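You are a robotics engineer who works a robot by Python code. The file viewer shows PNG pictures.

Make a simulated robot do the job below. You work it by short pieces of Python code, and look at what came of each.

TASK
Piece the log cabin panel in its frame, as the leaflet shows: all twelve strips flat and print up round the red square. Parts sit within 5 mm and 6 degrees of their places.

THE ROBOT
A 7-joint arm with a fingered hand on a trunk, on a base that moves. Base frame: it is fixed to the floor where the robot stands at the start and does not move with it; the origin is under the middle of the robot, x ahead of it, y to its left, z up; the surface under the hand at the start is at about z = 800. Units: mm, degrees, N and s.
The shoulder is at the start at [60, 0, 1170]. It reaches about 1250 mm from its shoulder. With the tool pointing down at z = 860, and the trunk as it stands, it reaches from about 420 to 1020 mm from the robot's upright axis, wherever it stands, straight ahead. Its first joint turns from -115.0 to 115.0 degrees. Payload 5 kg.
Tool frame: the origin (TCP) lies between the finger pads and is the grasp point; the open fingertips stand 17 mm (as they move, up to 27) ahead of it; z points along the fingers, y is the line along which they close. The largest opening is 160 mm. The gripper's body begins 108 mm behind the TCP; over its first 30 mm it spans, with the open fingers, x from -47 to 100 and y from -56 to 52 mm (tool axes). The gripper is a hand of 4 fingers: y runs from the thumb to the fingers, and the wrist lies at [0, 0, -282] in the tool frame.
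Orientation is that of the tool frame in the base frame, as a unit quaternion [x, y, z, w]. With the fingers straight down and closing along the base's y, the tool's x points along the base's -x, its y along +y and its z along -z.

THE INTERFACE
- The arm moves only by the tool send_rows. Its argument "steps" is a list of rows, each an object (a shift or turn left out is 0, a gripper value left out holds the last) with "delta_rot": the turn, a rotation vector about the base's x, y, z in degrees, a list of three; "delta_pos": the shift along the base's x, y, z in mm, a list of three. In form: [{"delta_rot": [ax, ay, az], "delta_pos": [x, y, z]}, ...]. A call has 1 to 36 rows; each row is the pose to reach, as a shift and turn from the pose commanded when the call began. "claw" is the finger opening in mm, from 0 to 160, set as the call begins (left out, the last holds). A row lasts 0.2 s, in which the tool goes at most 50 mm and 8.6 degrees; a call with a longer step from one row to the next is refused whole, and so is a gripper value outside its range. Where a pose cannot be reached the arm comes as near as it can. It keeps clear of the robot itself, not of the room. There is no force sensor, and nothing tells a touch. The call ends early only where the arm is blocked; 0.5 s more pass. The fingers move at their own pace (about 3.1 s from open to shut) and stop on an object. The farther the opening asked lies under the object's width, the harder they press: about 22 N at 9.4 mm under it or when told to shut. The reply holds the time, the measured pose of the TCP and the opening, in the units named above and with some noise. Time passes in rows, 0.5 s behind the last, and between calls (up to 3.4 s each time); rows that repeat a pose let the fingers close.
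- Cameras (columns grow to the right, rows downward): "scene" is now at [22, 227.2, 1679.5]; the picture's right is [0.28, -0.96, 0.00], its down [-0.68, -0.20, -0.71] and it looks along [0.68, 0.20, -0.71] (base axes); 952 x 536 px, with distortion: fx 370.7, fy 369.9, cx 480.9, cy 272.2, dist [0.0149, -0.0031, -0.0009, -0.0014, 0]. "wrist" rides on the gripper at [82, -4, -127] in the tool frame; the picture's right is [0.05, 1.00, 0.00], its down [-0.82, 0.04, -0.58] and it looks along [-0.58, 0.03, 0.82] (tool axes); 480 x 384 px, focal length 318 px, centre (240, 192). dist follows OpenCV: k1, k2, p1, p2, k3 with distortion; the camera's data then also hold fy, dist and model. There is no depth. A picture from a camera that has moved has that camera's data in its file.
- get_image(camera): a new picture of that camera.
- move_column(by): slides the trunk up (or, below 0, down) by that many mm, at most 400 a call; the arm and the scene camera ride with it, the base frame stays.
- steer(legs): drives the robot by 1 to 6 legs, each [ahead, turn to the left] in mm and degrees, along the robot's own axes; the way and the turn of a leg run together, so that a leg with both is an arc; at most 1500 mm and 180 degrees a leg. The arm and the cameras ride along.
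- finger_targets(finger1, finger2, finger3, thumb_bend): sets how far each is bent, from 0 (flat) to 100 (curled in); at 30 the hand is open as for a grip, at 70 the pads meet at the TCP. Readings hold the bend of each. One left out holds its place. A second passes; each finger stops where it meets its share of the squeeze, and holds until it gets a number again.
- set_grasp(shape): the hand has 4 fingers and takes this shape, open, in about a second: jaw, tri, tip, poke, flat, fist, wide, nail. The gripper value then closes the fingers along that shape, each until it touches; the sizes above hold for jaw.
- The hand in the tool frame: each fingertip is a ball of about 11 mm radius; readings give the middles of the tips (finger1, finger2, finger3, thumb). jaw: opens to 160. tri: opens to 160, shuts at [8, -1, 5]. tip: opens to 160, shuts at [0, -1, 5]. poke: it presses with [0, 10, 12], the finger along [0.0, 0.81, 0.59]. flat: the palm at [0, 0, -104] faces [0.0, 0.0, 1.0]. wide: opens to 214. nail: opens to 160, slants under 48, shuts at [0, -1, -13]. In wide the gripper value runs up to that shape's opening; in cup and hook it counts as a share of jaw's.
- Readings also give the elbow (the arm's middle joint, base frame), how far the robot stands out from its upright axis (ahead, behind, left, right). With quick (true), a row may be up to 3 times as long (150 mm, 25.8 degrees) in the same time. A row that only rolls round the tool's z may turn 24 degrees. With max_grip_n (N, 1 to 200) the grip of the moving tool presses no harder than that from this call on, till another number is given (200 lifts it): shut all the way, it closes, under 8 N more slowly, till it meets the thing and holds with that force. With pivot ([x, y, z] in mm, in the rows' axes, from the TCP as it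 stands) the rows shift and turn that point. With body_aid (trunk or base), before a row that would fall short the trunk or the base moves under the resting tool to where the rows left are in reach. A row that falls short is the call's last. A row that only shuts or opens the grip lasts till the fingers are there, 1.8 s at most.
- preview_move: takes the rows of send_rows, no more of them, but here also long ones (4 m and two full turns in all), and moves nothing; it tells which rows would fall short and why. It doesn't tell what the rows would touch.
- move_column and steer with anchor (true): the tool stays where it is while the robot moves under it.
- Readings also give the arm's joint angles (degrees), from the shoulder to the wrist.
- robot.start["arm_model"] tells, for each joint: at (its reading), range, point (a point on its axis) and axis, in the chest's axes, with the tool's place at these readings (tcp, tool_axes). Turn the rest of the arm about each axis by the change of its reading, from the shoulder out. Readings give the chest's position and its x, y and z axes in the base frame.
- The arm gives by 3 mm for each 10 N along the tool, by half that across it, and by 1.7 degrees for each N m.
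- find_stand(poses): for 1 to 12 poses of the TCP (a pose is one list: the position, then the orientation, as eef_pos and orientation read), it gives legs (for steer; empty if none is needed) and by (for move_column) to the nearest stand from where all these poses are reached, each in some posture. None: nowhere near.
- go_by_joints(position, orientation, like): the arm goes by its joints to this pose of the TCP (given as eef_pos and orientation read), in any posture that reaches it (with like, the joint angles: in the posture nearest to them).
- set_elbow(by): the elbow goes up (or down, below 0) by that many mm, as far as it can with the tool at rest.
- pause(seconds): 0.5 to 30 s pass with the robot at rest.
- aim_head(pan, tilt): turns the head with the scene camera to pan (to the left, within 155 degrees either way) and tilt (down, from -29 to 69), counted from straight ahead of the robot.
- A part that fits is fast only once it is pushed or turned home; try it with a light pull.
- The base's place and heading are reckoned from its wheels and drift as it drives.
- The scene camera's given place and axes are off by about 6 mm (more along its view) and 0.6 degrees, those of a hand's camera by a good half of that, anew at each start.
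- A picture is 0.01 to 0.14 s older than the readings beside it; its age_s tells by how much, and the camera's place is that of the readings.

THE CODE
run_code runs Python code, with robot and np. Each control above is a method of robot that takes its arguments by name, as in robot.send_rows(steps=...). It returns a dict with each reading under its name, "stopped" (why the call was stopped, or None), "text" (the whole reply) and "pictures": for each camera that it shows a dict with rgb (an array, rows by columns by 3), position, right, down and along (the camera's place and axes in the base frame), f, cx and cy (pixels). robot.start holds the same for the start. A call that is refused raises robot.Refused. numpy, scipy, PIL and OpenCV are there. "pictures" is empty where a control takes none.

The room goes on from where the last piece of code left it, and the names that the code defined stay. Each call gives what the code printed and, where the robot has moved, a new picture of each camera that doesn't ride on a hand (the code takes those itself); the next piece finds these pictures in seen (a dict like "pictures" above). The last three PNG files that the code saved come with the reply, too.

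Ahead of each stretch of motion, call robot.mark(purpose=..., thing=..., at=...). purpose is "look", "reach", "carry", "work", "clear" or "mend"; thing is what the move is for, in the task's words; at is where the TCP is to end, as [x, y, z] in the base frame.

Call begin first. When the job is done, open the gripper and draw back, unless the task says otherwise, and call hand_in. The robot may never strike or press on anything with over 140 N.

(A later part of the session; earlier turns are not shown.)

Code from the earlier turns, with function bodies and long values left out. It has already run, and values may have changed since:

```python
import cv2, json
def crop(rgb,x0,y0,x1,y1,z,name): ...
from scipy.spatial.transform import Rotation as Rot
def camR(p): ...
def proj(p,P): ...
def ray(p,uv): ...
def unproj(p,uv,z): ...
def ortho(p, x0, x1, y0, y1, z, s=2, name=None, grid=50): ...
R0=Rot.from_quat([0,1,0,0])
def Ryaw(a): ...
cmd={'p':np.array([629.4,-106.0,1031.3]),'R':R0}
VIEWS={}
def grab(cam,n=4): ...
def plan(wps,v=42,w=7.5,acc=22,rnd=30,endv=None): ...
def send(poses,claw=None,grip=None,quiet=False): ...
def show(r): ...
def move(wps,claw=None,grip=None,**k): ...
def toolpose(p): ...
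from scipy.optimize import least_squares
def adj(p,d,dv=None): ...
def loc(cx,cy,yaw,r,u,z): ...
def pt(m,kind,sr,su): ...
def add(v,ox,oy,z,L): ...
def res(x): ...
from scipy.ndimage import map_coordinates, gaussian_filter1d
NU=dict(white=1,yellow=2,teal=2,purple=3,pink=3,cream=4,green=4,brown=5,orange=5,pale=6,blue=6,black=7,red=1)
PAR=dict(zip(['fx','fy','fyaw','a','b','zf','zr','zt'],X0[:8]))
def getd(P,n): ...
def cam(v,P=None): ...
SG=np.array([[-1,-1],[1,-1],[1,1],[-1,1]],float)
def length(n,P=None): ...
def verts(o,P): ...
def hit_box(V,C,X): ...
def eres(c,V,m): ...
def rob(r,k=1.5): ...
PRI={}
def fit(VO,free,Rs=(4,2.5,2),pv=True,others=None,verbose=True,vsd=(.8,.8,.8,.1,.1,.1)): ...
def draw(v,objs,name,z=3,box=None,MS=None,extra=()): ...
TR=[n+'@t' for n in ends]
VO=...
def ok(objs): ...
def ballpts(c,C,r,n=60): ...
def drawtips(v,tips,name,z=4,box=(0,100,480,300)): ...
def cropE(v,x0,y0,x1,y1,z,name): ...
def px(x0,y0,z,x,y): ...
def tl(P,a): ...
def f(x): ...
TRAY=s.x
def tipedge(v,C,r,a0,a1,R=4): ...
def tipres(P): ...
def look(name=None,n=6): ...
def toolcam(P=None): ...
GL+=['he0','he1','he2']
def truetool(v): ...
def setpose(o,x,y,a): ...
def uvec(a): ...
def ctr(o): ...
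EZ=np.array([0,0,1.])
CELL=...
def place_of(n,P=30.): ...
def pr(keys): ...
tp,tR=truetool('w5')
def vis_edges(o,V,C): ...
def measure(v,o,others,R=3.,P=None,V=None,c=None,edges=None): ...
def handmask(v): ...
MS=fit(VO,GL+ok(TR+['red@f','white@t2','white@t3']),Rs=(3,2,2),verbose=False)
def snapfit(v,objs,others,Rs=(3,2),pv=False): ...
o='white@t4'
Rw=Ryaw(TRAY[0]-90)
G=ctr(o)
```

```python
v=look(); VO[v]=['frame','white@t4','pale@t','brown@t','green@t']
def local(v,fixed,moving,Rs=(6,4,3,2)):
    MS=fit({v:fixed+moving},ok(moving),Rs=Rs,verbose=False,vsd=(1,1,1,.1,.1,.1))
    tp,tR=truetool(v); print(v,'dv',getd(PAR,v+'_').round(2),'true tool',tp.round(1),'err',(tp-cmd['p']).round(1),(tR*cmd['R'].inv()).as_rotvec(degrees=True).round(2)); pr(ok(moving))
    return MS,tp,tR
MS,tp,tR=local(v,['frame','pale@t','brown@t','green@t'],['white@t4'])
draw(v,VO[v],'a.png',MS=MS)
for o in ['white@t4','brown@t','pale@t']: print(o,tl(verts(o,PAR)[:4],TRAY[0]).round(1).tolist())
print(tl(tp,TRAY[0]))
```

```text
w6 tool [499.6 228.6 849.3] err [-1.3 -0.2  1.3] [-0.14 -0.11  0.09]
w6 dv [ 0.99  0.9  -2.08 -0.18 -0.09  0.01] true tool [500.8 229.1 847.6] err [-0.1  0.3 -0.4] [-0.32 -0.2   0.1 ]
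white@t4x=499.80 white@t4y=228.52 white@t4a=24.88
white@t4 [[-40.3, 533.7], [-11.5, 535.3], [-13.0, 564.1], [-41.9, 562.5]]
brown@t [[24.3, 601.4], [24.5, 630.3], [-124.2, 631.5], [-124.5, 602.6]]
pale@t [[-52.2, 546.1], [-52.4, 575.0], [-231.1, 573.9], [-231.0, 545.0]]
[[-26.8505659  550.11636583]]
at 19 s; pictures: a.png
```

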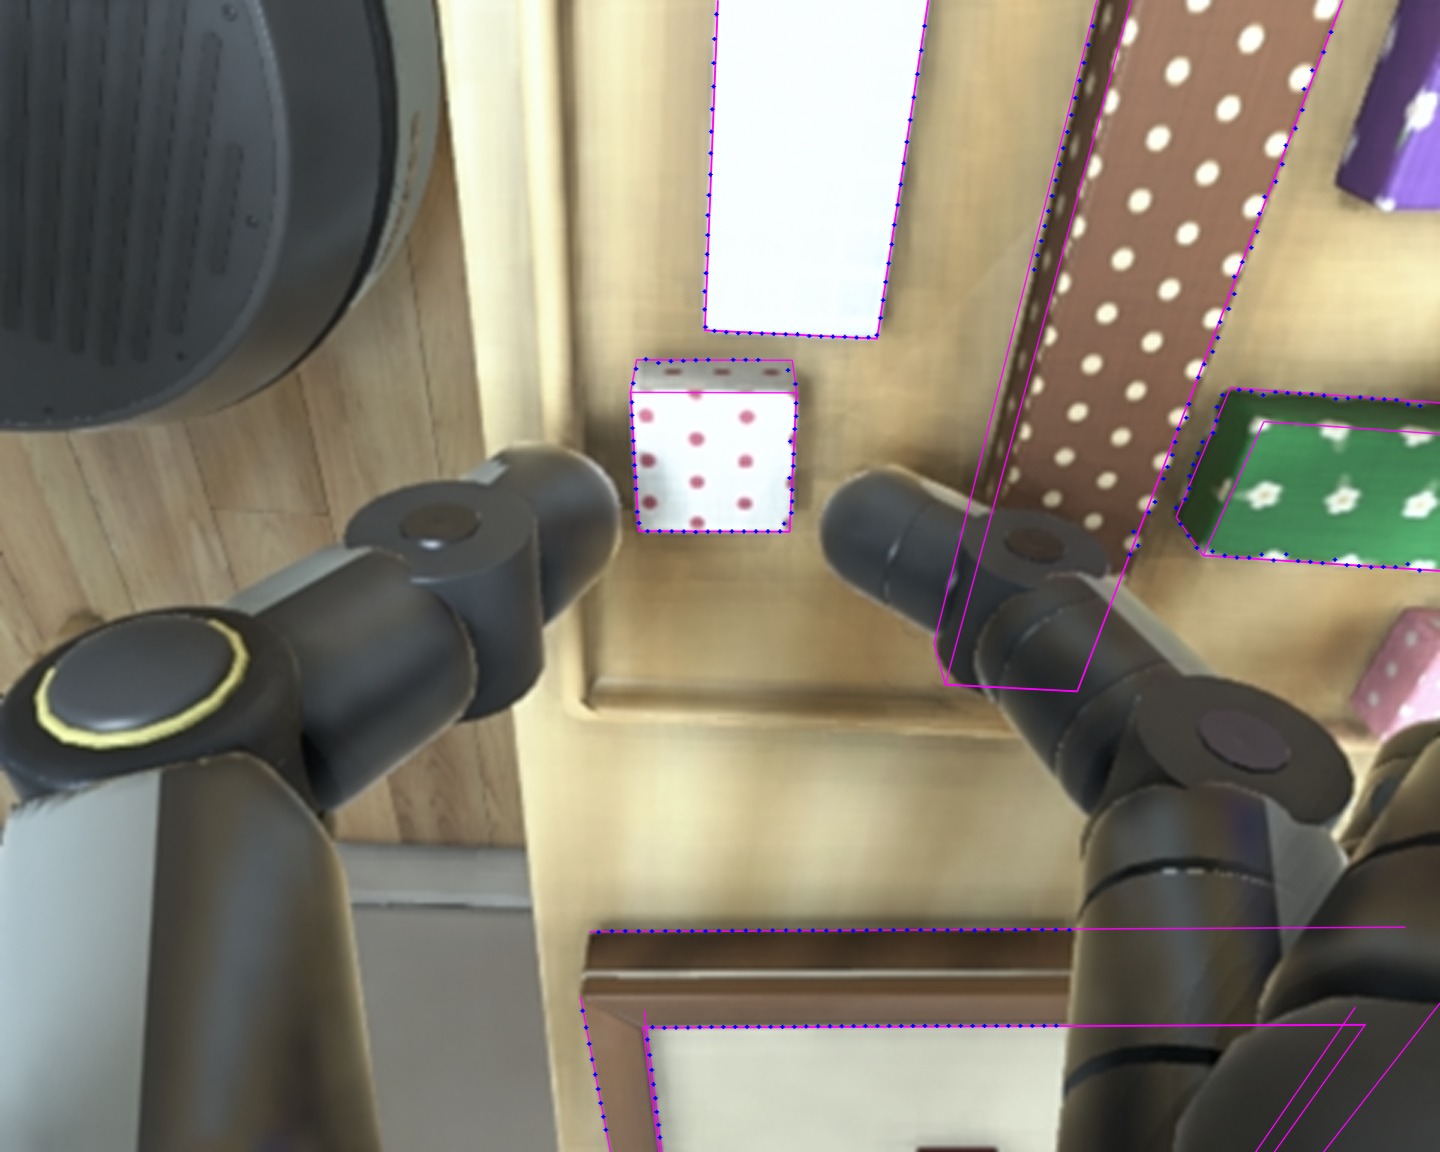

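```python
def tb(r,u,z):
    a=np.radians(TRAY[0]); return np.array([u*np.cos(a)+r*np.sin(a),u*np.sin(a)-r*np.cos(a),z])
Rw=Ryaw(TRAY[0]+2-90)
rows=[(tb(-26.6,u,z),Rw) for u,z in((549,843),(548.6,836),(549.5,832.4),(554,832),(560,832),(565,831.6),(566.5,830.5),(563.5,828),(562.3,826.8))]
r=send(rows)
v=look(); crop(VIEWS[v]['rgb'],120,60,400,260,5,'a.png')
```

```text
t 21.3 pos [513.4, 234.2, 826.7] err [ 1.1  0.8 -0.1] rot err [-0.13 -0.19 -0.12] w 32.5 tips [[30.3, 125.0, -15.3], [-0.1, 26.8, 6.9], [-30.6, 124.7, -14.4], [-0.1, -29.2, 4.0]] J [-23.4, 37.8, 4.7, 126.1, -11.0, 16.3, 13.9] chest [-0.1, 0.6, 1168.4]
w7 tool [512.7 233.5 827.7] err [0.4 0.1 0.9] [-0.28 -0.14 -0.04]
at 21 s; pictures: scene, a.png
```

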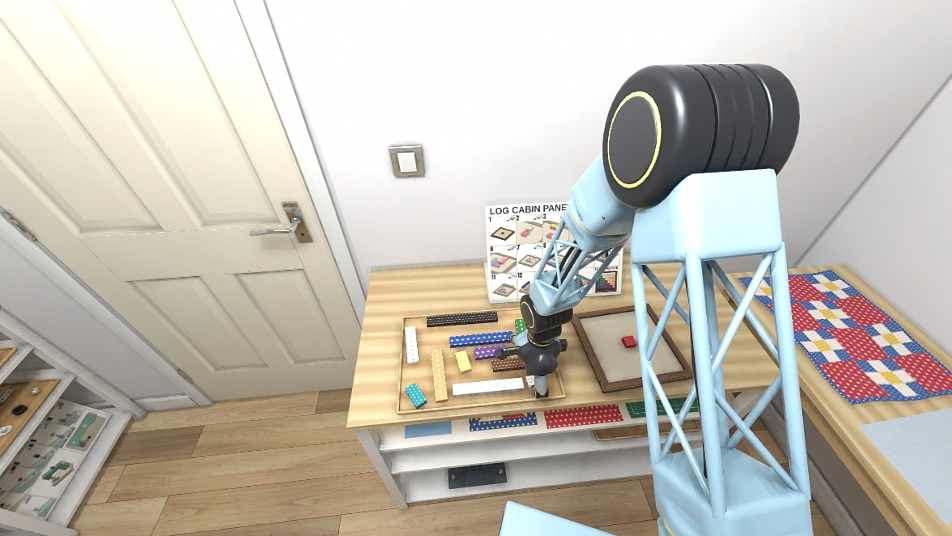

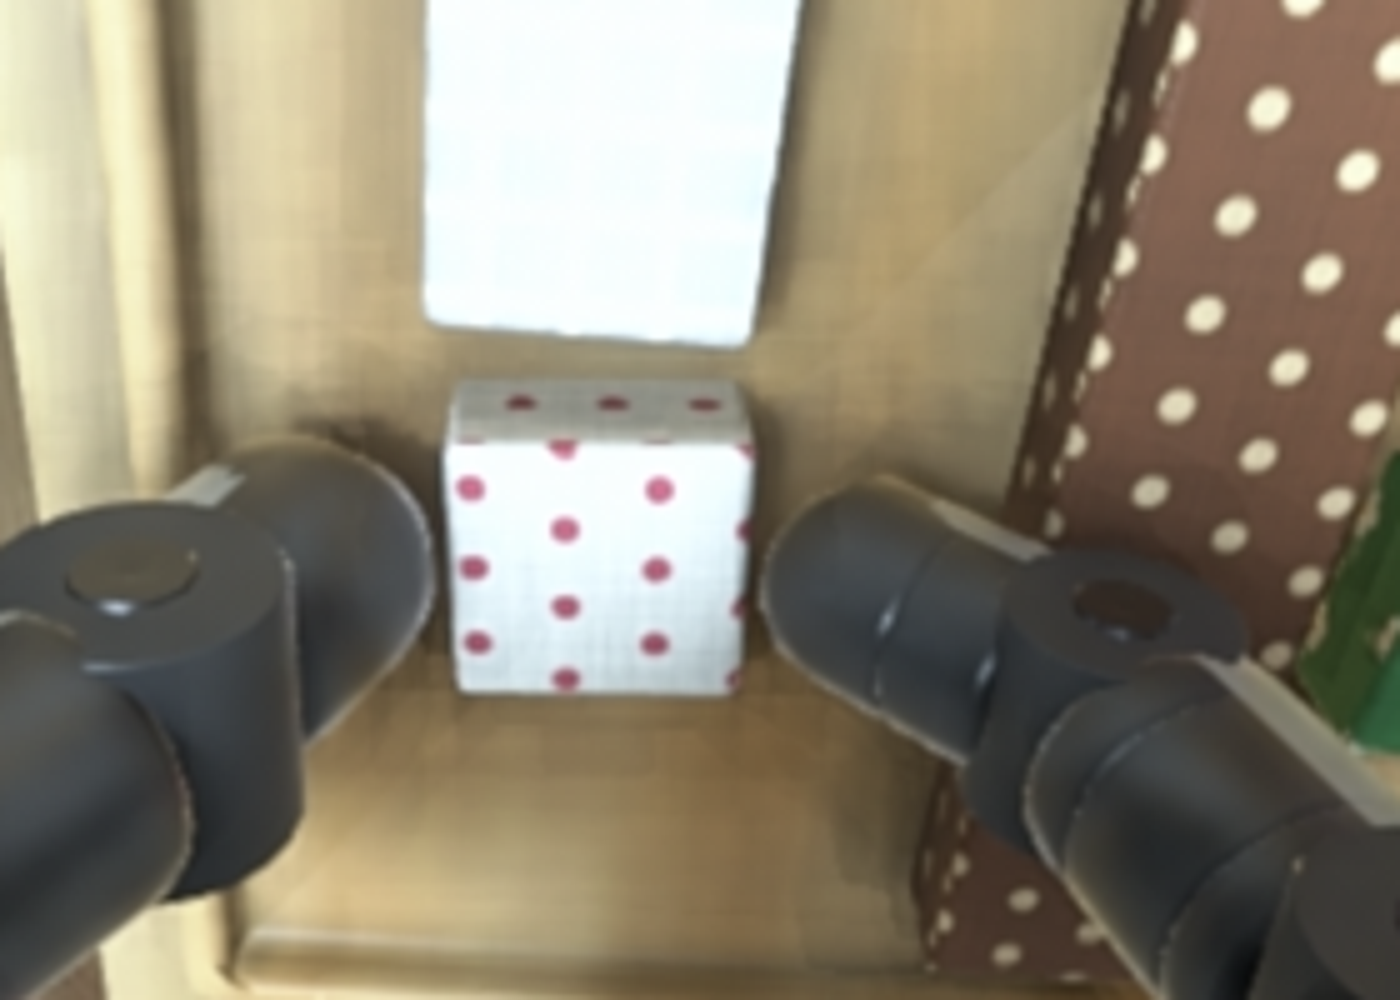

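```python
G=cmd['p']-EZ*1.0
r=send([(G,cmd['R'])],claw=24,grip=10)
if 25.5<r['gripper_width']<31 and abs(r['eef_pos'][2]-G[2])<2.5:
    T,ta=place_of('white')
    robot.mark(purpose='carry',thing='small white square',at=list(T+EZ*838))
    r=move([(G+EZ*30,Rw)],endv=22)
    if r['gripper_width']>25.3:
        r=move([(G+EZ*55+[25,-30,0],Rw),(T+EZ*885-uvec(ta+90)*4,Ryaw(ta-90)),(T+EZ*852-uvec(ta+90)*4,Ryaw(ta-90))],rnd=50,endv=8)
v=look(); draw(v,['frame','red@f'],'a.png')
```

```text
t 22.0 pos [513.8, 234.7, 825.4] err [ 1.5  1.3 -0.4] rot err [-0.13 -0.19 -0.12] w 30.3 tips [[29.9, 120.4, -10.9], [-0.5, 22.9, 5.2], [-30.3, 119.4, -10.6], [0.6, -26.0, 3.6]] J [-23.5, 37.9, 4.6, 126.1, -11.0, 16.2, 13.9] chest [-0.1, 0.6, 1168.4]
t 23.0 pos [511.8, 234.6, 855.7] err [-0.5  1.2 -0.1] rot err [-0.13 -0.19 -0.12] w 27.8 tips [[30.2, 96.7, 2.9], [-0.5, 22.9, 5.2], [-30.1, 96.8, 2.9], [0.3, -25.1, 3.3]] J [-22.7, 34.3, 5.6, 126.8, -10.3, 19.1, 13.4] chest [-0.1, 0.6, 1168.4]
t 25.8 pos [714.7, -29.0, 850.9] err [-0.6  1.1 -1.1] rot err [-0.12 -0.19 -0.16] w 27.8 tips [[30.4, 95.6, 4.9], [-0.5, 22.9, 5.2], [-30.3, 94.7, 3.5], [0.3, -25.1, 3.3]] J [10.6, 44.1, 10.6, 104.6, -14.1, 32.4, -16.8] chest [-0.1, 0.3, 1168.0]
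w8 tool [713.3 -30.3 850.9] err [-1.9 -0.2 -1.1] [-0.22  0.01 -0.16]
at 26 s; pictures: scene, a.png
```

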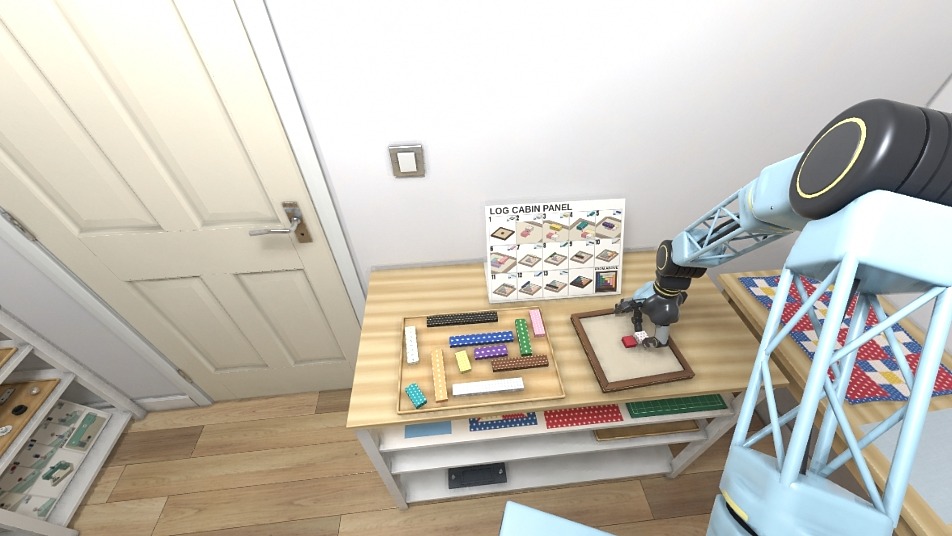

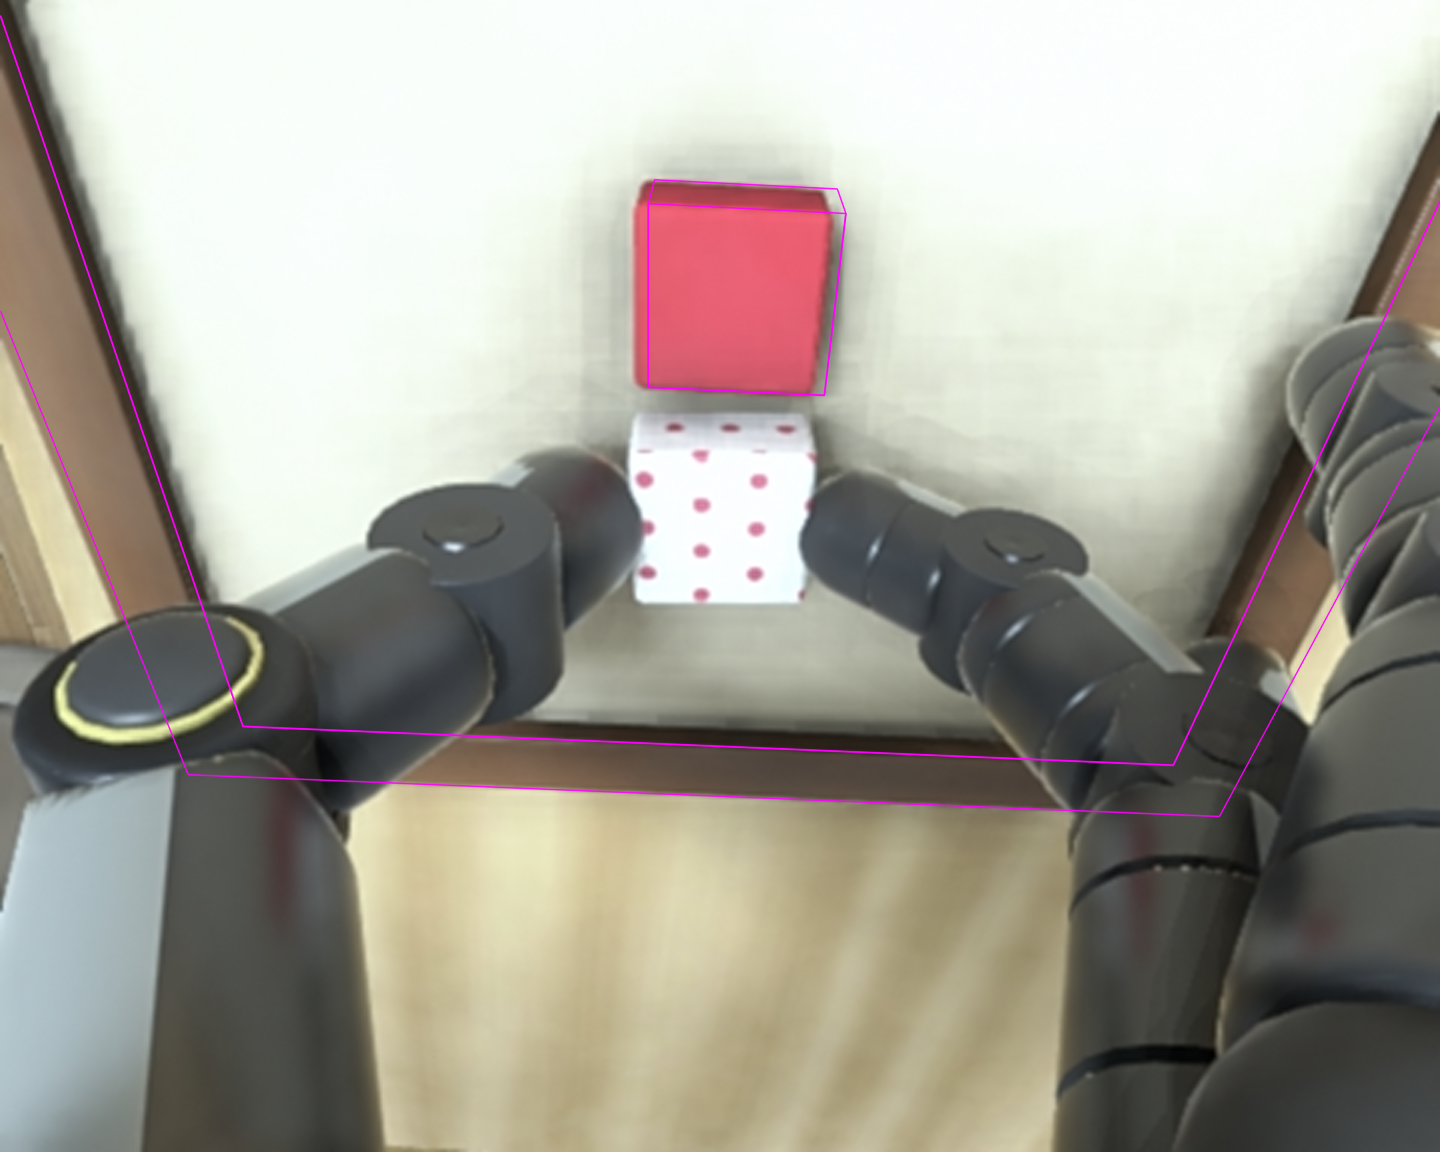

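```python
def heldverts(n,h):
    L=length(n); W=PAR['W']; H=PAR['H']
    # tool frame: long axis along y, top face first (z down); h = centre of top face + rotation vector
    V=np.vstack([np.c_[SG[:,0]*W/2,SG[:,1]*L/2,np.full(4,z)] for z in(0,H)])
    return Rot.from_rotvec(h[3:],degrees=True).apply(V)+h[:3]
def fitheld(v,n,h0,sd=(3,3,1.2,1.5,5,5),Rs=(7,4,3,2),start=None):
    c=toolcam(); h=np.array(h0 if start is None else start,float); h0=np.array(h0,float); sd=np.array(sd,float)
    for R in Rs:
        V=heldverts(n,h); E=vis_edges('box',V,c['position'])
        E+=[(i-4,j-4,.6) for i,j,w in E if i>=4 and j>=4 and np.linalg.norm(proj(c,V[i])-proj(c,V[i-4]))>8 and R<5]
        m=measure(v,'held',[],R,V=V,c=c,edges=E)
        s=least_squares(lambda x:np.r_[rob(eres(c,heldverts(n,x),m)/(.6 if R<4 else 1.5))*m[:,7],(x-h0)/sd],h); h=s.x
    print('held',h.round(2),'sd',np.sqrt(np.diag(np.linalg.inv(s.jac.T@s.jac))).round(2)); return h,m
def fl(P):
    P=np.atleast_2d(P)-[PAR['fx'],PAR['fy'],0]; return np.c_[tl(P,PAR['fyaw']),P[:,2]-PAR['zf']]
def fb(r,u,h): return loc(PAR['fx'],PAR['fy'],PAR['fyaw'],r,u,PAR['zf']+h)
PLACED=['red@f']
def where(v,n,h,Rs=(7,4,3,2),pic='a.png',m=None):
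    tp,tR=truetool(v); HV=tR.apply(heldverts(n,h))+tp
    objs=['frame']+PLACED
    MS=fit({v:objs},[],Rs=Rs,verbose=False,others={v:objs+[HV]},vsd=(1.3,1.3,1.3,.12,.12,.12))
    tp,tR=truetool(v); HV=tR.apply(heldverts(n,h))+tp; q=fl(HV)
    d=q[3]+q[2]-q[0]-q[1]; ang=(np.degrees(np.arctan2(-d[0],d[1]))-CELL[n][2]+90)%180-90
    print(v,'dv',getd(PAR,v+'_').round(2),'err',(tp-cmd['p']).round(1),'| piece r,u',q.mean(0)[:2].round(2),'angle',round(ang,2),'bottom',q[4:,2].round(1))
    if m is not None: MS[v,'box']=m
    if pic: draw(v,objs,pic,MS=MS,extra=[HV])
    return q,ang,tp,tR
h,m=fitheld('w8','white',[0,0,5.5,0,0,0])
q,ang,tp,tR=where('w8','white',h,m=m)
```

```text
held [ 0.38  0.3   5.07  0.27 -1.49 -3.08] sd [0.36 0.21 0.6  1.3  1.01 1.04]
w8 dv [ 1.72  1.32 -0.15 -0.06 -0.04  0.01] err [-0.1  1.  -1.2] | piece r,u [32.89  0.61] angle 2.92 bottom [14.3 13.4 13.2 14. ]
at 26 s; pictures: a.png
```

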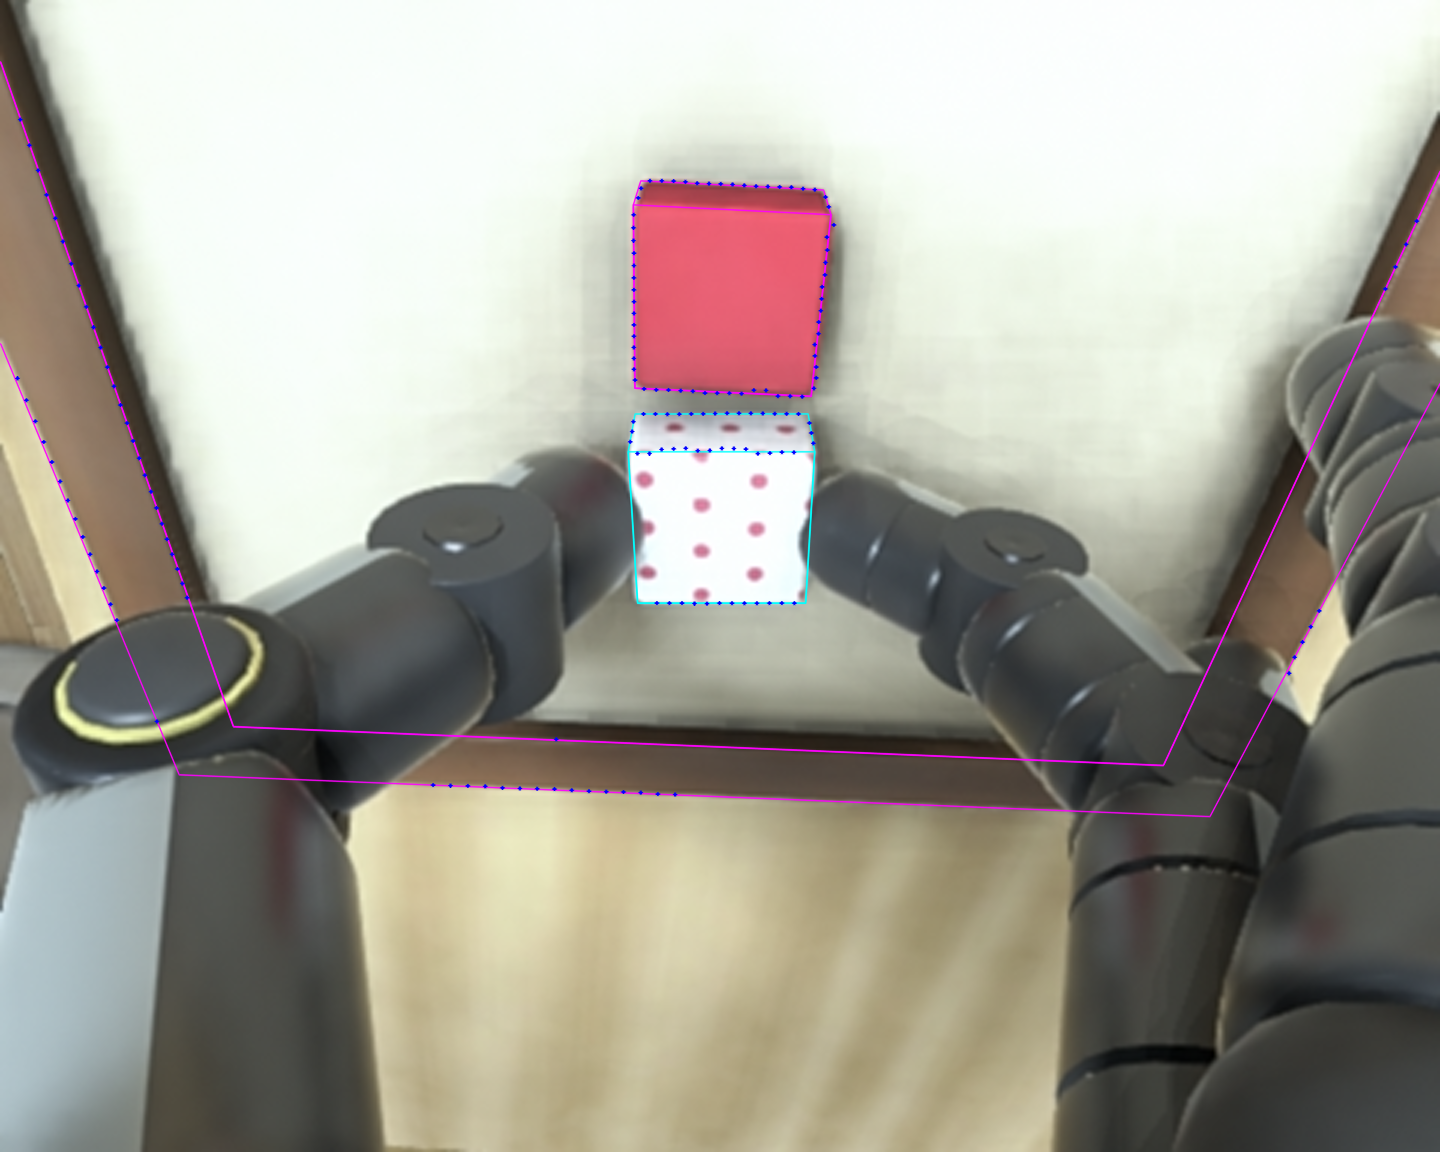

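```python
def tgt(n,P=29.7):
    r,u,a=CELL[n]; return np.array([r*P,u*P])
def goal(q,ang,tp,ru,hgt):
    """commanded pose that brings the held piece (corners q, frame axes) to ru, angle 0, lowest corner at hgt"""
    c=q.mean(0); cw=fb(c[0],c[1],c[2]); dR=Rot.from_euler('z',-ang,degrees=True)
    tw=fb(ru[0],ru[1],c[2]-q[4:,2].mean()+hgt); newtp=tw+dR.apply(tp-cw)
    return cmd['p']+newtp-tp,dR*cmd['R']
P1,R1=goal(q,ang,tp,tgt('white'),1.0)
rv=uvec(PAR['fyaw']-90)
r=send([(P1+rv*2.6+EZ*8,R1),(P1+rv*2+EZ*3,R1),(P1+rv*.8+EZ*.6,R1),(P1,R1)])
v=look(); h,m=fitheld(v,'white',h,sd=(1,1,1,1,3,3),Rs=(3,2)); q,ang,tp,tR=where(v,'white',h,m=m)
```

```text
t 27.0 pos [712.5, -27.4, 839.0] err [-0.8  0.1 -0.3] rot err [-0.38 -0.16  0.18] w 27.8 tips [[30.4, 95.6, 4.9], [-0.5, 22.9, 5.2], [-30.3, 94.7, 3.5], [0.3, -25.1, 3.3]] J [9.5, 45.0, 9.5, 104.9, -13.6, 31.1, -14.4] chest [-0.1, 0.4, 1168.0]
w9 tool [712.4 -27.2 838.6] err [-0.9  0.4 -0.7] [-0.23  0.    0.36]
held [ 0.6   0.92  4.8   0.13 -1.82 -3.3 ] sd [0.5  0.34 0.79 0.96 0.83 0.9 ]
w9 dv [ 0.51  1.23  0.14 -0.04 -0.05  0.02] err [-0.3  1.5 -0.5] | piece r,u [29.01  0.74] angle 0.76 bottom [2.6 1.5 1.4 2.4]
at 27 s; pictures: scene, a.png
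```

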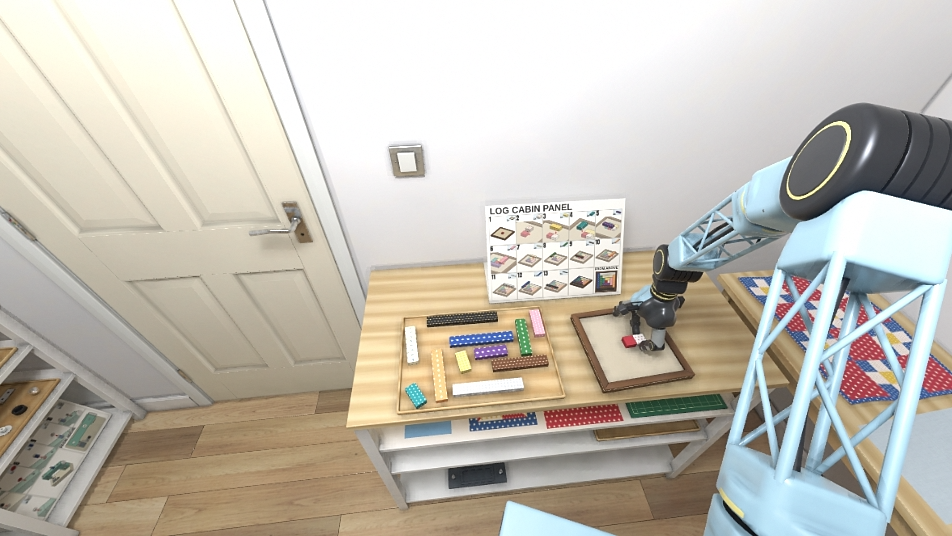

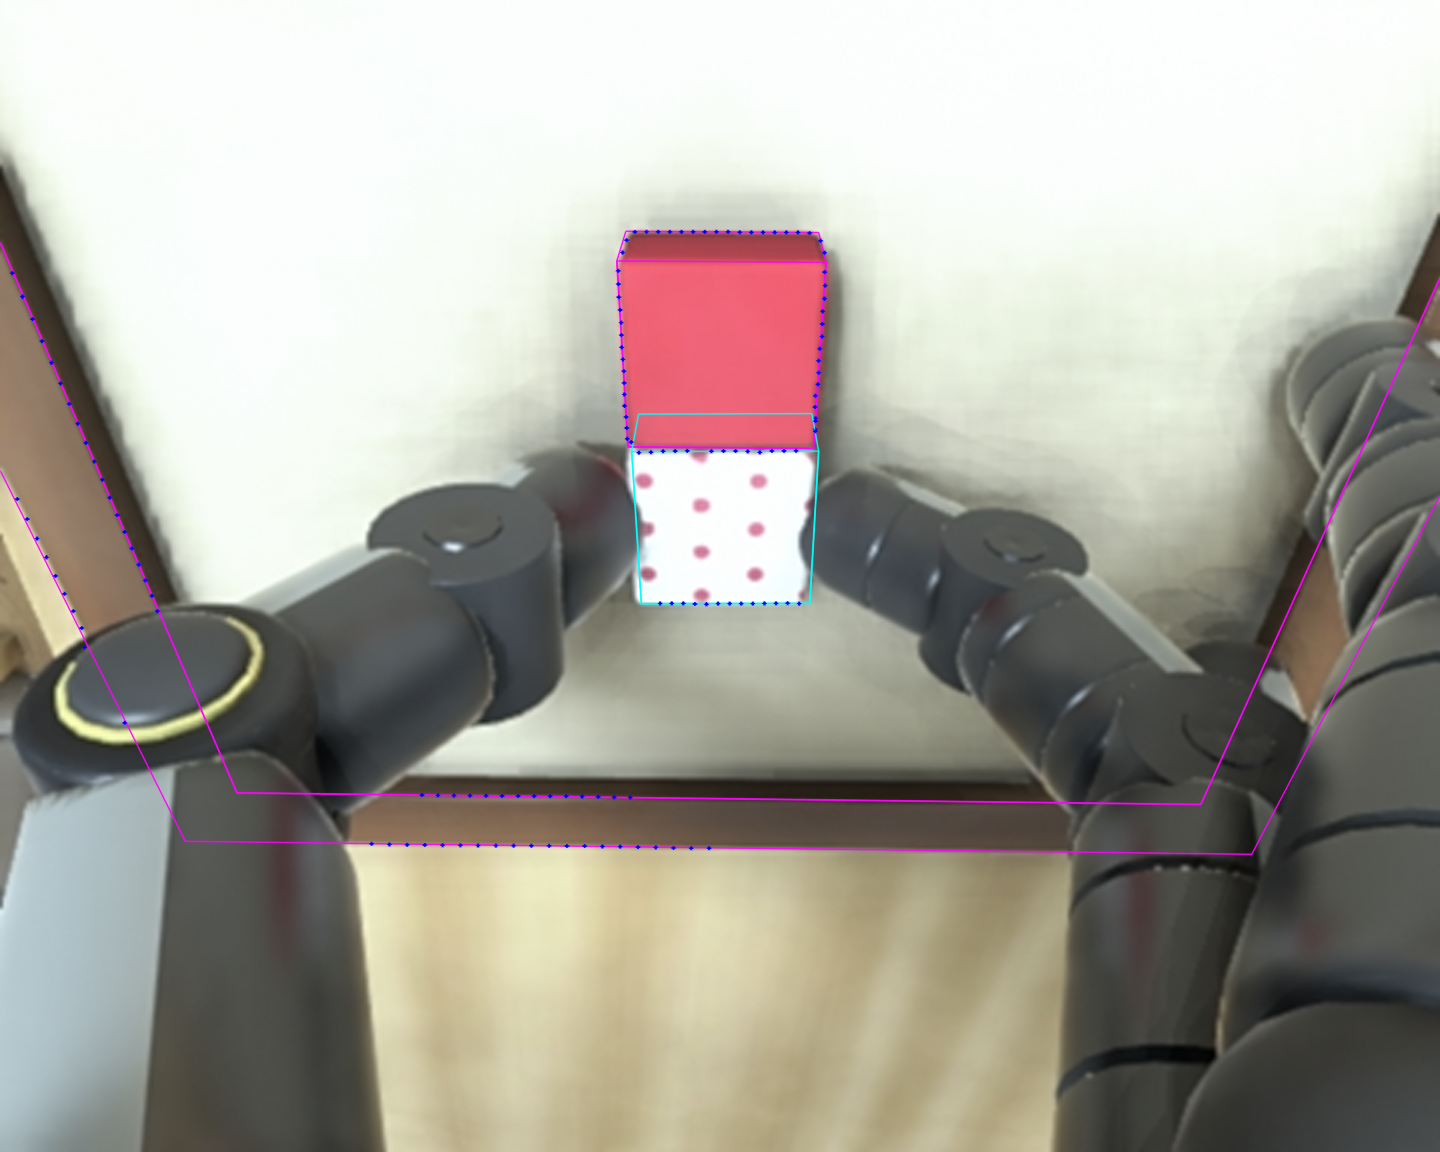

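```python
P=cmd['p']-EZ*1.4
r=send([(P,cmd['R'])],quiet=True)
setpose('white@f',*fb(29.4,0,0)[:2],PAR['fyaw']); PLACED.append('white@f')
o='yellow@t'; G=ctr(o); Rw=Ryaw(PAR[o+'a']-90)
robot.mark(purpose='clear',thing='small white square',at=list(P+EZ*35))
r=send([(P,cmd['R'])]+plan([(P+EZ*30,cmd['R'])],endv=22),claw=66,grip=5,quiet=True)
robot.mark(purpose='reach',thing='yellow strip',at=list(G+EZ*826))
r=move([(cmd['p']+[-25,55,20],cmd['R']),(G+EZ*885+[20,-45,0],Rw),(G+EZ*855,Rw)],rnd=60,endv=10)
v=look(); draw(v,TR[1:],'a.png')
```

```text
t 33.4 pos [520.0, 423.4, 855.0] err [-0.7 -0.   0. ] rot err [-0.26  0.01  0.16] w 65.0 tips [[30.1, 125.1, -15.2], [0.2, 42.9, 6.2], [-29.7, 123.6, -12.7], [-1.0, -45.1, 3.2]] J [-35.4, 41.7, 9.4, 109.3, -12.9, 30.2, 19.6] chest [-0.2, 0.7, 1168.0]
w10 tool [519.  423.4 854.8] err [-1.7  0.  -0.2] [-0.34  0.15  0.28]
at 33 s; pictures: scene, a.png
```

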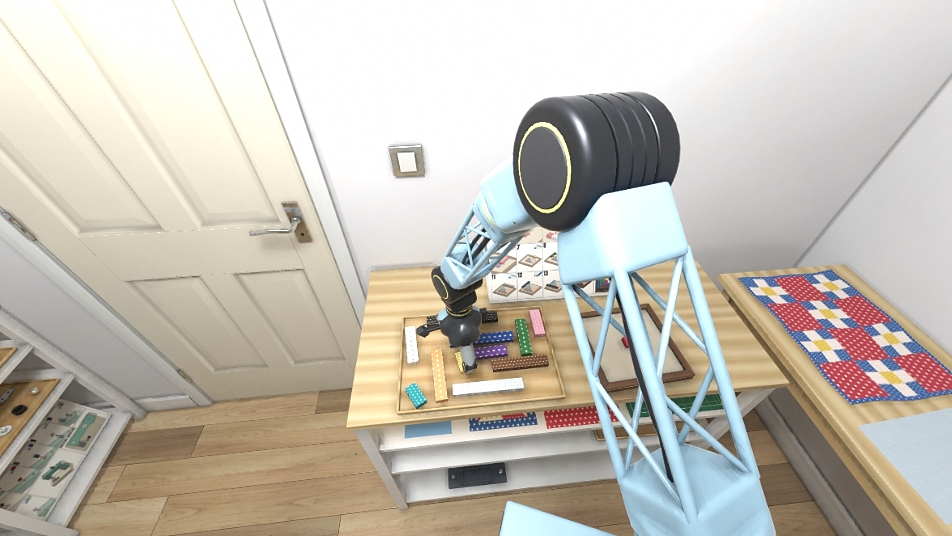

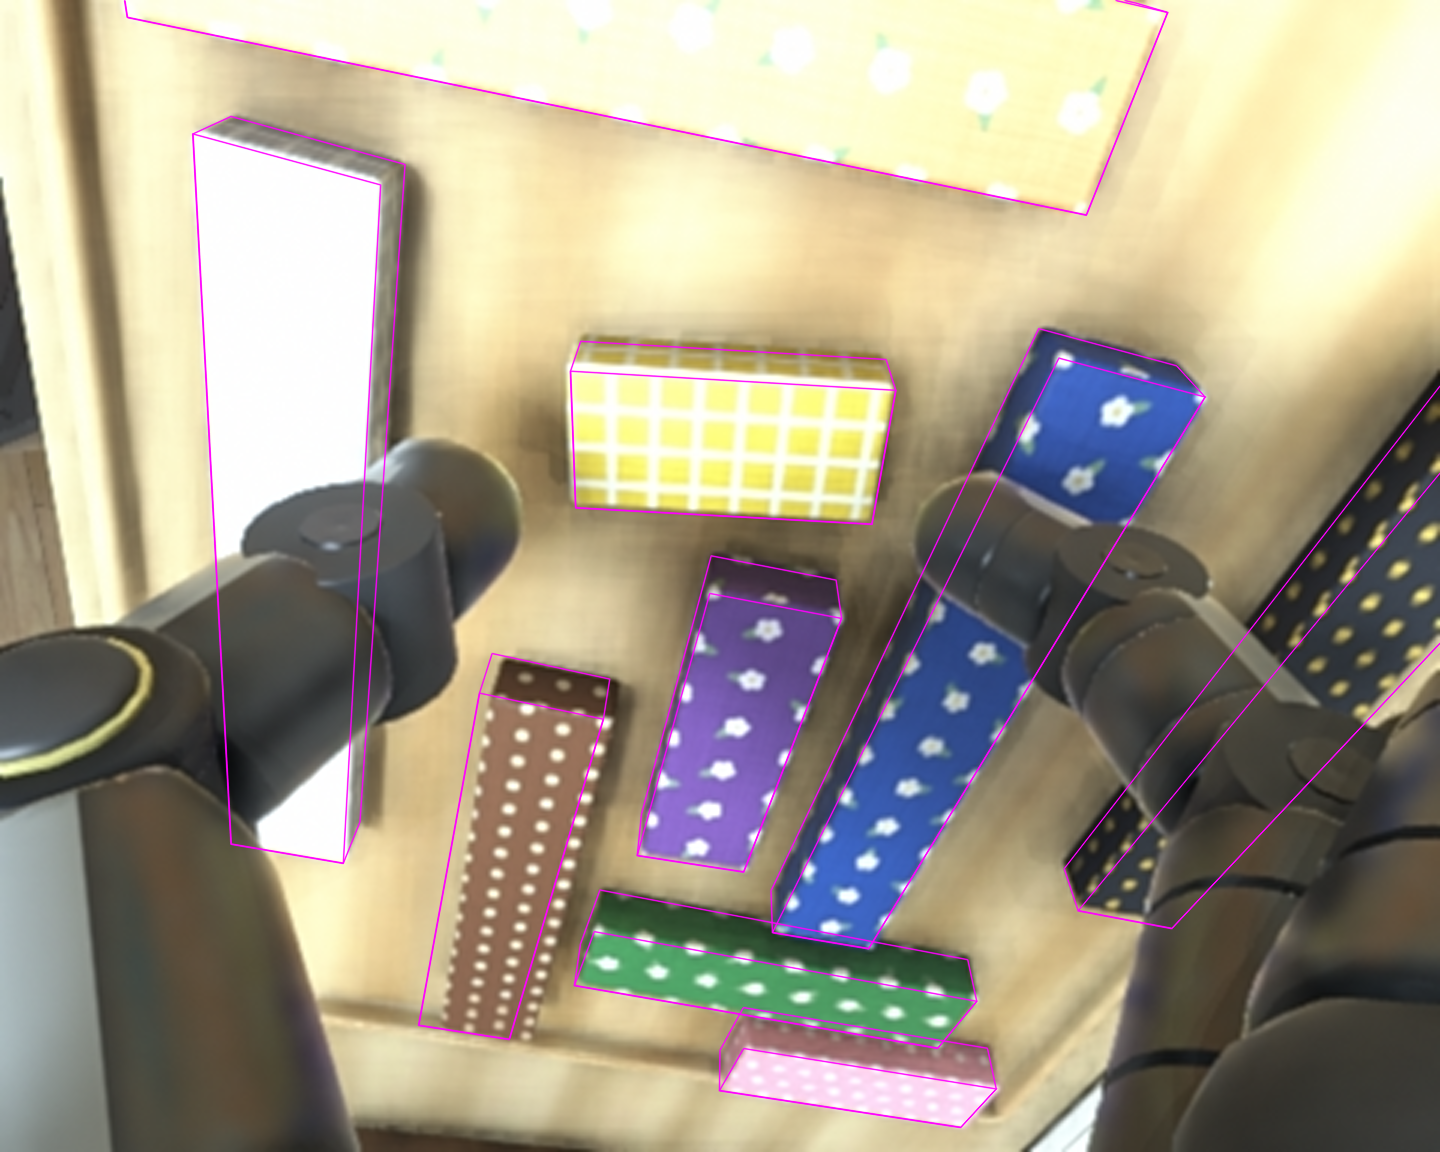

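```python
q=unproj(cam('w10'),np.array([(488,698),(614,720),(532,1040),(440,1026)])/3-.5,PAR['ztray']+PAR['H']); d=q[:2].mean(0)-q[2:].mean(0)
setpose('brown@t2',*q.mean(0)[:2],np.degrees(np.arctan2(d[1],d[0])))
VO['w10']=['yellow@t','pale@t','brown@t2','green@t','pink@t','purple@t','blue@t','orange@t']
VO['w6']=['frame','white@t4','pale@t','green@t']; VO['w8']=['frame','red@f']
for v in list(VO)+['w9']:
    if v[0]=='w':
        for i in range(6): PRI[f'{v}_{i}']=(0,[1.,1.,1.,.1,.1,.1][i])
import time; t0=time.time()
ALLO=sorted({o for v in VO for o in VO[v]}-{'frame'})
MS=fit(VO,GL+ok(ALLO),Rs=(3,2),verbose=False); print(time.time()-t0); pr(GL)
CUR={n:n+'@t' for n in NU if n not in('red','white')}; CUR['brown']='brown@t2'
def traytab():
    for n,o in CUR.items():
        q=tl(verts(o,PAR)[:4],TRAY[0]); print(n,'ends',q[:2].mean(0).round(1),q[2:].mean(0).round(1),'ang',round(PAR[o+'a']-TRAY[0],1))
traytab()
RIM=dict(r0=-361.5,r1=41.,u0=523.5,u1=806.5,z=814.3,w=8.)
def rimboxes():
    R=RIM; w=R['w']; out={}
    for k,(r0,r1,u0,u1) in dict(rimL=(R['r0']-w,R['r0'],R['u0']-w,R['u1']+w),rimR=(R['r1'],R['r1']+w,R['u0']-w,R['u1']+w),rimN=(R['r0'],R['r1'],R['u0']-w,R['u0']),rimF=(R['r0'],R['r1'],R['u1'],R['u1']+w)).items():
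        out[k]=np.array([tb(r,u,z) for z in(R['z'],800) for r,u in((r0,u0),(r1,u0),(r1,u1),(r0,u1))])
    return out
def boxdist(V,X):
    c=V.mean(0); ax=np.array([V[1]-V[0],V[3]-V[0],V[0]-V[4]]); h=np.linalg.norm(ax,axis=1); ax=ax/h[:,None]
    return np.linalg.norm(np.maximum(abs((X-c)@ax.T)-h/2,0))
def clear(p,R,w,extra=(),lim=6,spare=True):
    B={n:verts(o,PAR) for n,o in CUR.items()}; B.update(rimboxes())
    balls=[('fing',[0,w/2+11,6],11),('thumb',[0,-w/2-13,4],13)]+list(extra); out=[]
    for nm,c,rad in balls:
        X=p+R.apply(c)
        out+=[f'{nm}-{k}:{boxdist(V,X)-rad:.1f}' for k,V in B.items() if boxdist(V,X)-rad<lim]
    print('  ',tl(p,TRAY[0]).round(1)[0],round(p[2],1),out)
tp,tR=truetool('w10'); print(tp-cmd['p'],getd(PAR,'w10_').round(2))
o='yellow@t'; a=PAR[o+'a']; Rw=Ryaw(a-90)
for sh in (0,-2,-4):
    for z in (825,830): clear(ctr(o)+uvec(a)*sh+EZ*z,Rw,65,extra=[('s1',[30,110,-3],11),('s3',[-30,110,-3],11)])
draw('w10',VO['w10'],'a.png',MS=MS)
```

```text
55.2544059753418
fx=699.79 fy=0.27 fyaw=25.94 a=105.71 b=122.37 zf=818.19 zr=823.75 zt=802.79 W=28.87 H=14.23 pitch=29.89 ztray=806.06 dw0=0.99 dw1=-3.47 dw2=-0.94 dw3=0.48 dw4=0.36 dw5=0.27 ds0=-0.94 ds1=1.23 ds2=-5.29 ds3=-0.48 ds4=-0.14 ds5=-0.28 Rf=10.76 Rt=13.49 he0=-0.05 he1=-0.03 he2=-0.01
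yellow ends [-194.1  610.7] [-206.   668.3] ang 11.6
teal ends [-308.7  530.5] [-337.5  581.8] ang 29.3
purple ends [-78.7 664.2] [-167.2  660.1] ang 92.6
pink ends [ 22.5 704. ] [ 23.3 792.6] ang -0.5
cream ends [-332.7  650.9] [-345.4  768.7] ang 6.2
green ends [-26.9 644.9] [-24.5 763.4] ang -1.2
brown ends [ 25.1 621.9] [-123.4  619.1] ang 91.1
orange ends [-258.9  534.4] [-270.8  682.3] ang 4.6
pale ends [-52.7 560.3] [-231.   559.2] ang 90.3
blue ends [-55.2 708.6] [-233.5  706.3] ang 90.7
black ends [-88.5 786. ] [-296.7  786.4] ang 89.9
[-1.49115364 -0.91119033 -0.24635597] [ 0.31 -0.93  0.02  0.01  0.01 -0.08]
   [-200.   639.5] 825.0 ['fing-yellow:3.1', 'fing-blue:-1.0', 'thumb-yellow:3.1']
   [-200.   639.5] 830.0 ['fing-yellow:3.6', 'fing-blue:-0.3', 'thumb-yellow:4.1']
   [-199.6  637.5] 825.0 ['fing-yellow:1.1', 'fing-blue:1.0', 'thumb-yellow:5.1']
   [-199.6  637.5] 830.0 ['fing-yellow:1.7', 'fing-blue:1.6', 'thumb-yellow:6.0']
   [-199.2  635.6] 825.0 ['fing-yellow:-0.9', 'fing-blue:3.0', 'thumb-pale:4.1']
   [-199.2  635.6] 830.0 ['fing-yellow:-0.2', 'fing-blue:3.4', 'thumb-pale:5.1']
at 33 s; pictures: a.png
```

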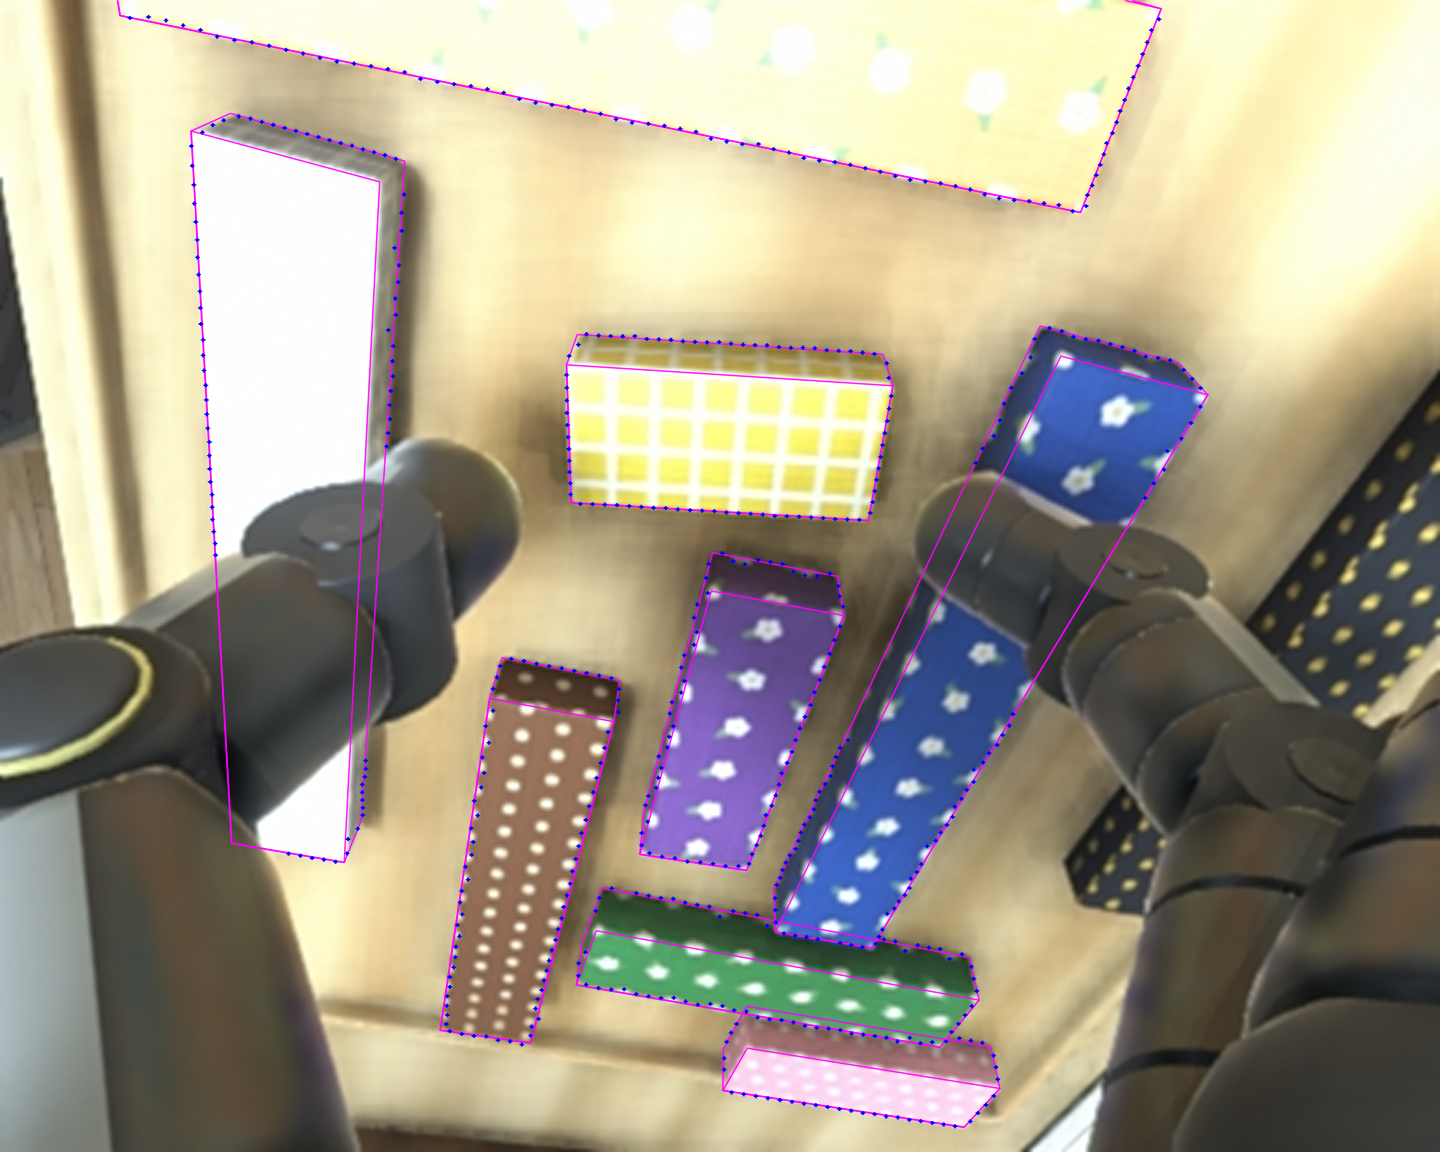

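```python
OUT=dict(white=(1,0),yellow=(0,1),teal=(-1,0),purple=(0,-1),pink=(1,0),cream=(0,1),green=(-1,0),brown=(0,-1),orange=(1,0),pale=(0,1),blue=(-1,0),black=(0,-1))
def outv(n): return fb(*OUT[n],0)-fb(0,0,0)
def yaw_of(R): return np.degrees((R*R0.inv()).as_rotvec()[2]) 
def close(n,under=5,grip=5):
    r=send([(cmd['p'].copy(),cmd['R'])],claw=length(n)-under,grip=grip)
    return (length(n)-4.2<r['gripper_width']<length(n)+3) and abs(r['eef_pos'][2]-cmd['p'][2])<3
def carry(n,yaw0,yaw1,hz=34.,off=4.,zc=885,via=()):
    T=fb(*tgt(n),hz)+outv(n)*off; G=cmd['p'].copy(); d=T-G; d[2]=0; d/=np.linalg.norm(d)
    robot.mark(purpose='carry',thing=n+' strip',at=[float(x) for x in fb(*tgt(n),19)])
    A=G+d*18; A[2]=zc-8; B=T-d*22; B[2]=zc
    w=[(G+EZ*24,cmd['R']),(A,Ryaw(yaw0+(yaw1-yaw0)*.08)),((A+B)/2+EZ*8,Ryaw((yaw0+yaw1)/2)),(B,Ryaw(yaw0+(yaw1-yaw0)*.95)),(T+EZ*12,Ryaw(yaw1)),(T,Ryaw(yaw1))]
    return move(w,rnd=40,endv=9)
err=tp-cmd['p']; err[2]=.3
G=ctr(o)+uvec(a)*-3+EZ*824.6-err
robot.mark(purpose='reach',thing='yellow strip',at=list(G))
r=move([(G+EZ*18,Rw),(G,Rw)],v=20,acc=12,rnd=12,endv=5)
if r['eef_pos'][2]-G[2]<2.5 and close('yellow'):
    del CUR['yellow']
    r=carry('yellow',a-90,PAR['fyaw'])
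    v=look(); h,m=fitheld(v,'yellow',[0,0,4.5,0,0,0]); q,ang,tp,tR=where(v,'yellow',h,m=m)
else:
    v=look(); crop(VIEWS[v]['rgb'],0,0,480,384,3,'a.png')
```

```text
t 34.5 pos [517.8, 422.7, 824.3] err [-0.7  0.3 -0. ] rot err [-0.26  0.01  0.12] w 64.9 tips [[30.1, 125.1, -15.2], [0.2, 42.9, 6.2], [-29.7, 123.6, -12.7], [-1.0, -45.1, 3.2]] J [-36.2, 44.4, 8.4, 109.2, -13.2, 27.5, 20.5] chest [-0.1, 0.8, 1168.0]
t 35.7 pos [518.0, 422.6, 824.4] err [-0.5  0.2  0.1] rot err [-0.16 -0.05  0.12] w 56.2 tips [[30.2, 113.2, -5.4], [0.5, 37.5, 5.8], [-30.8, 110.2, -2.6], [0.2, -40.8, 3.7]] J [-36.2, 44.3, 8.4, 109.2, -13.2, 27.5, 20.5] chest [-0.1, 0.7, 1168.0]
t 39.4 pos [736.0, 0.2, 849.9] err [-0.6 -1.5 -2.3] rot err [ 0.16 -0.2  -0.28] w 56.1 tips [[30.4, 100.7, 2.8], [0.5, 37.5, 5.8], [-30.3, 103.9, 1.1], [1.1, -39.4, 3.9]] J [23.0, 49.9, 31.6, 101.3, -38.3, 39.8, -85.8] chest [-0.2, 0.5, 1168.2]
w11 tool [ 7.364e+02 -5.000e-01  8.517e+02] err [-0.2 -2.1 -0.5] [ 0.16 -0.13 -0.31]
held [ 2.76 -0.01  3.53 -0.24  8.95  0.33] sd [0.48 3.   0.8  1.27 0.62 0.99]
w11 dv [-1.23  1.38 -1.16 -0.08 -0.13 -0.08] err [-1.1 -1.  -1.6] | piece r,u [15.24 28.4 ] angle -0.74 bottom [12.6 16.9 17.1 12.7]
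at 39 s; pictures: scene, a.png
```

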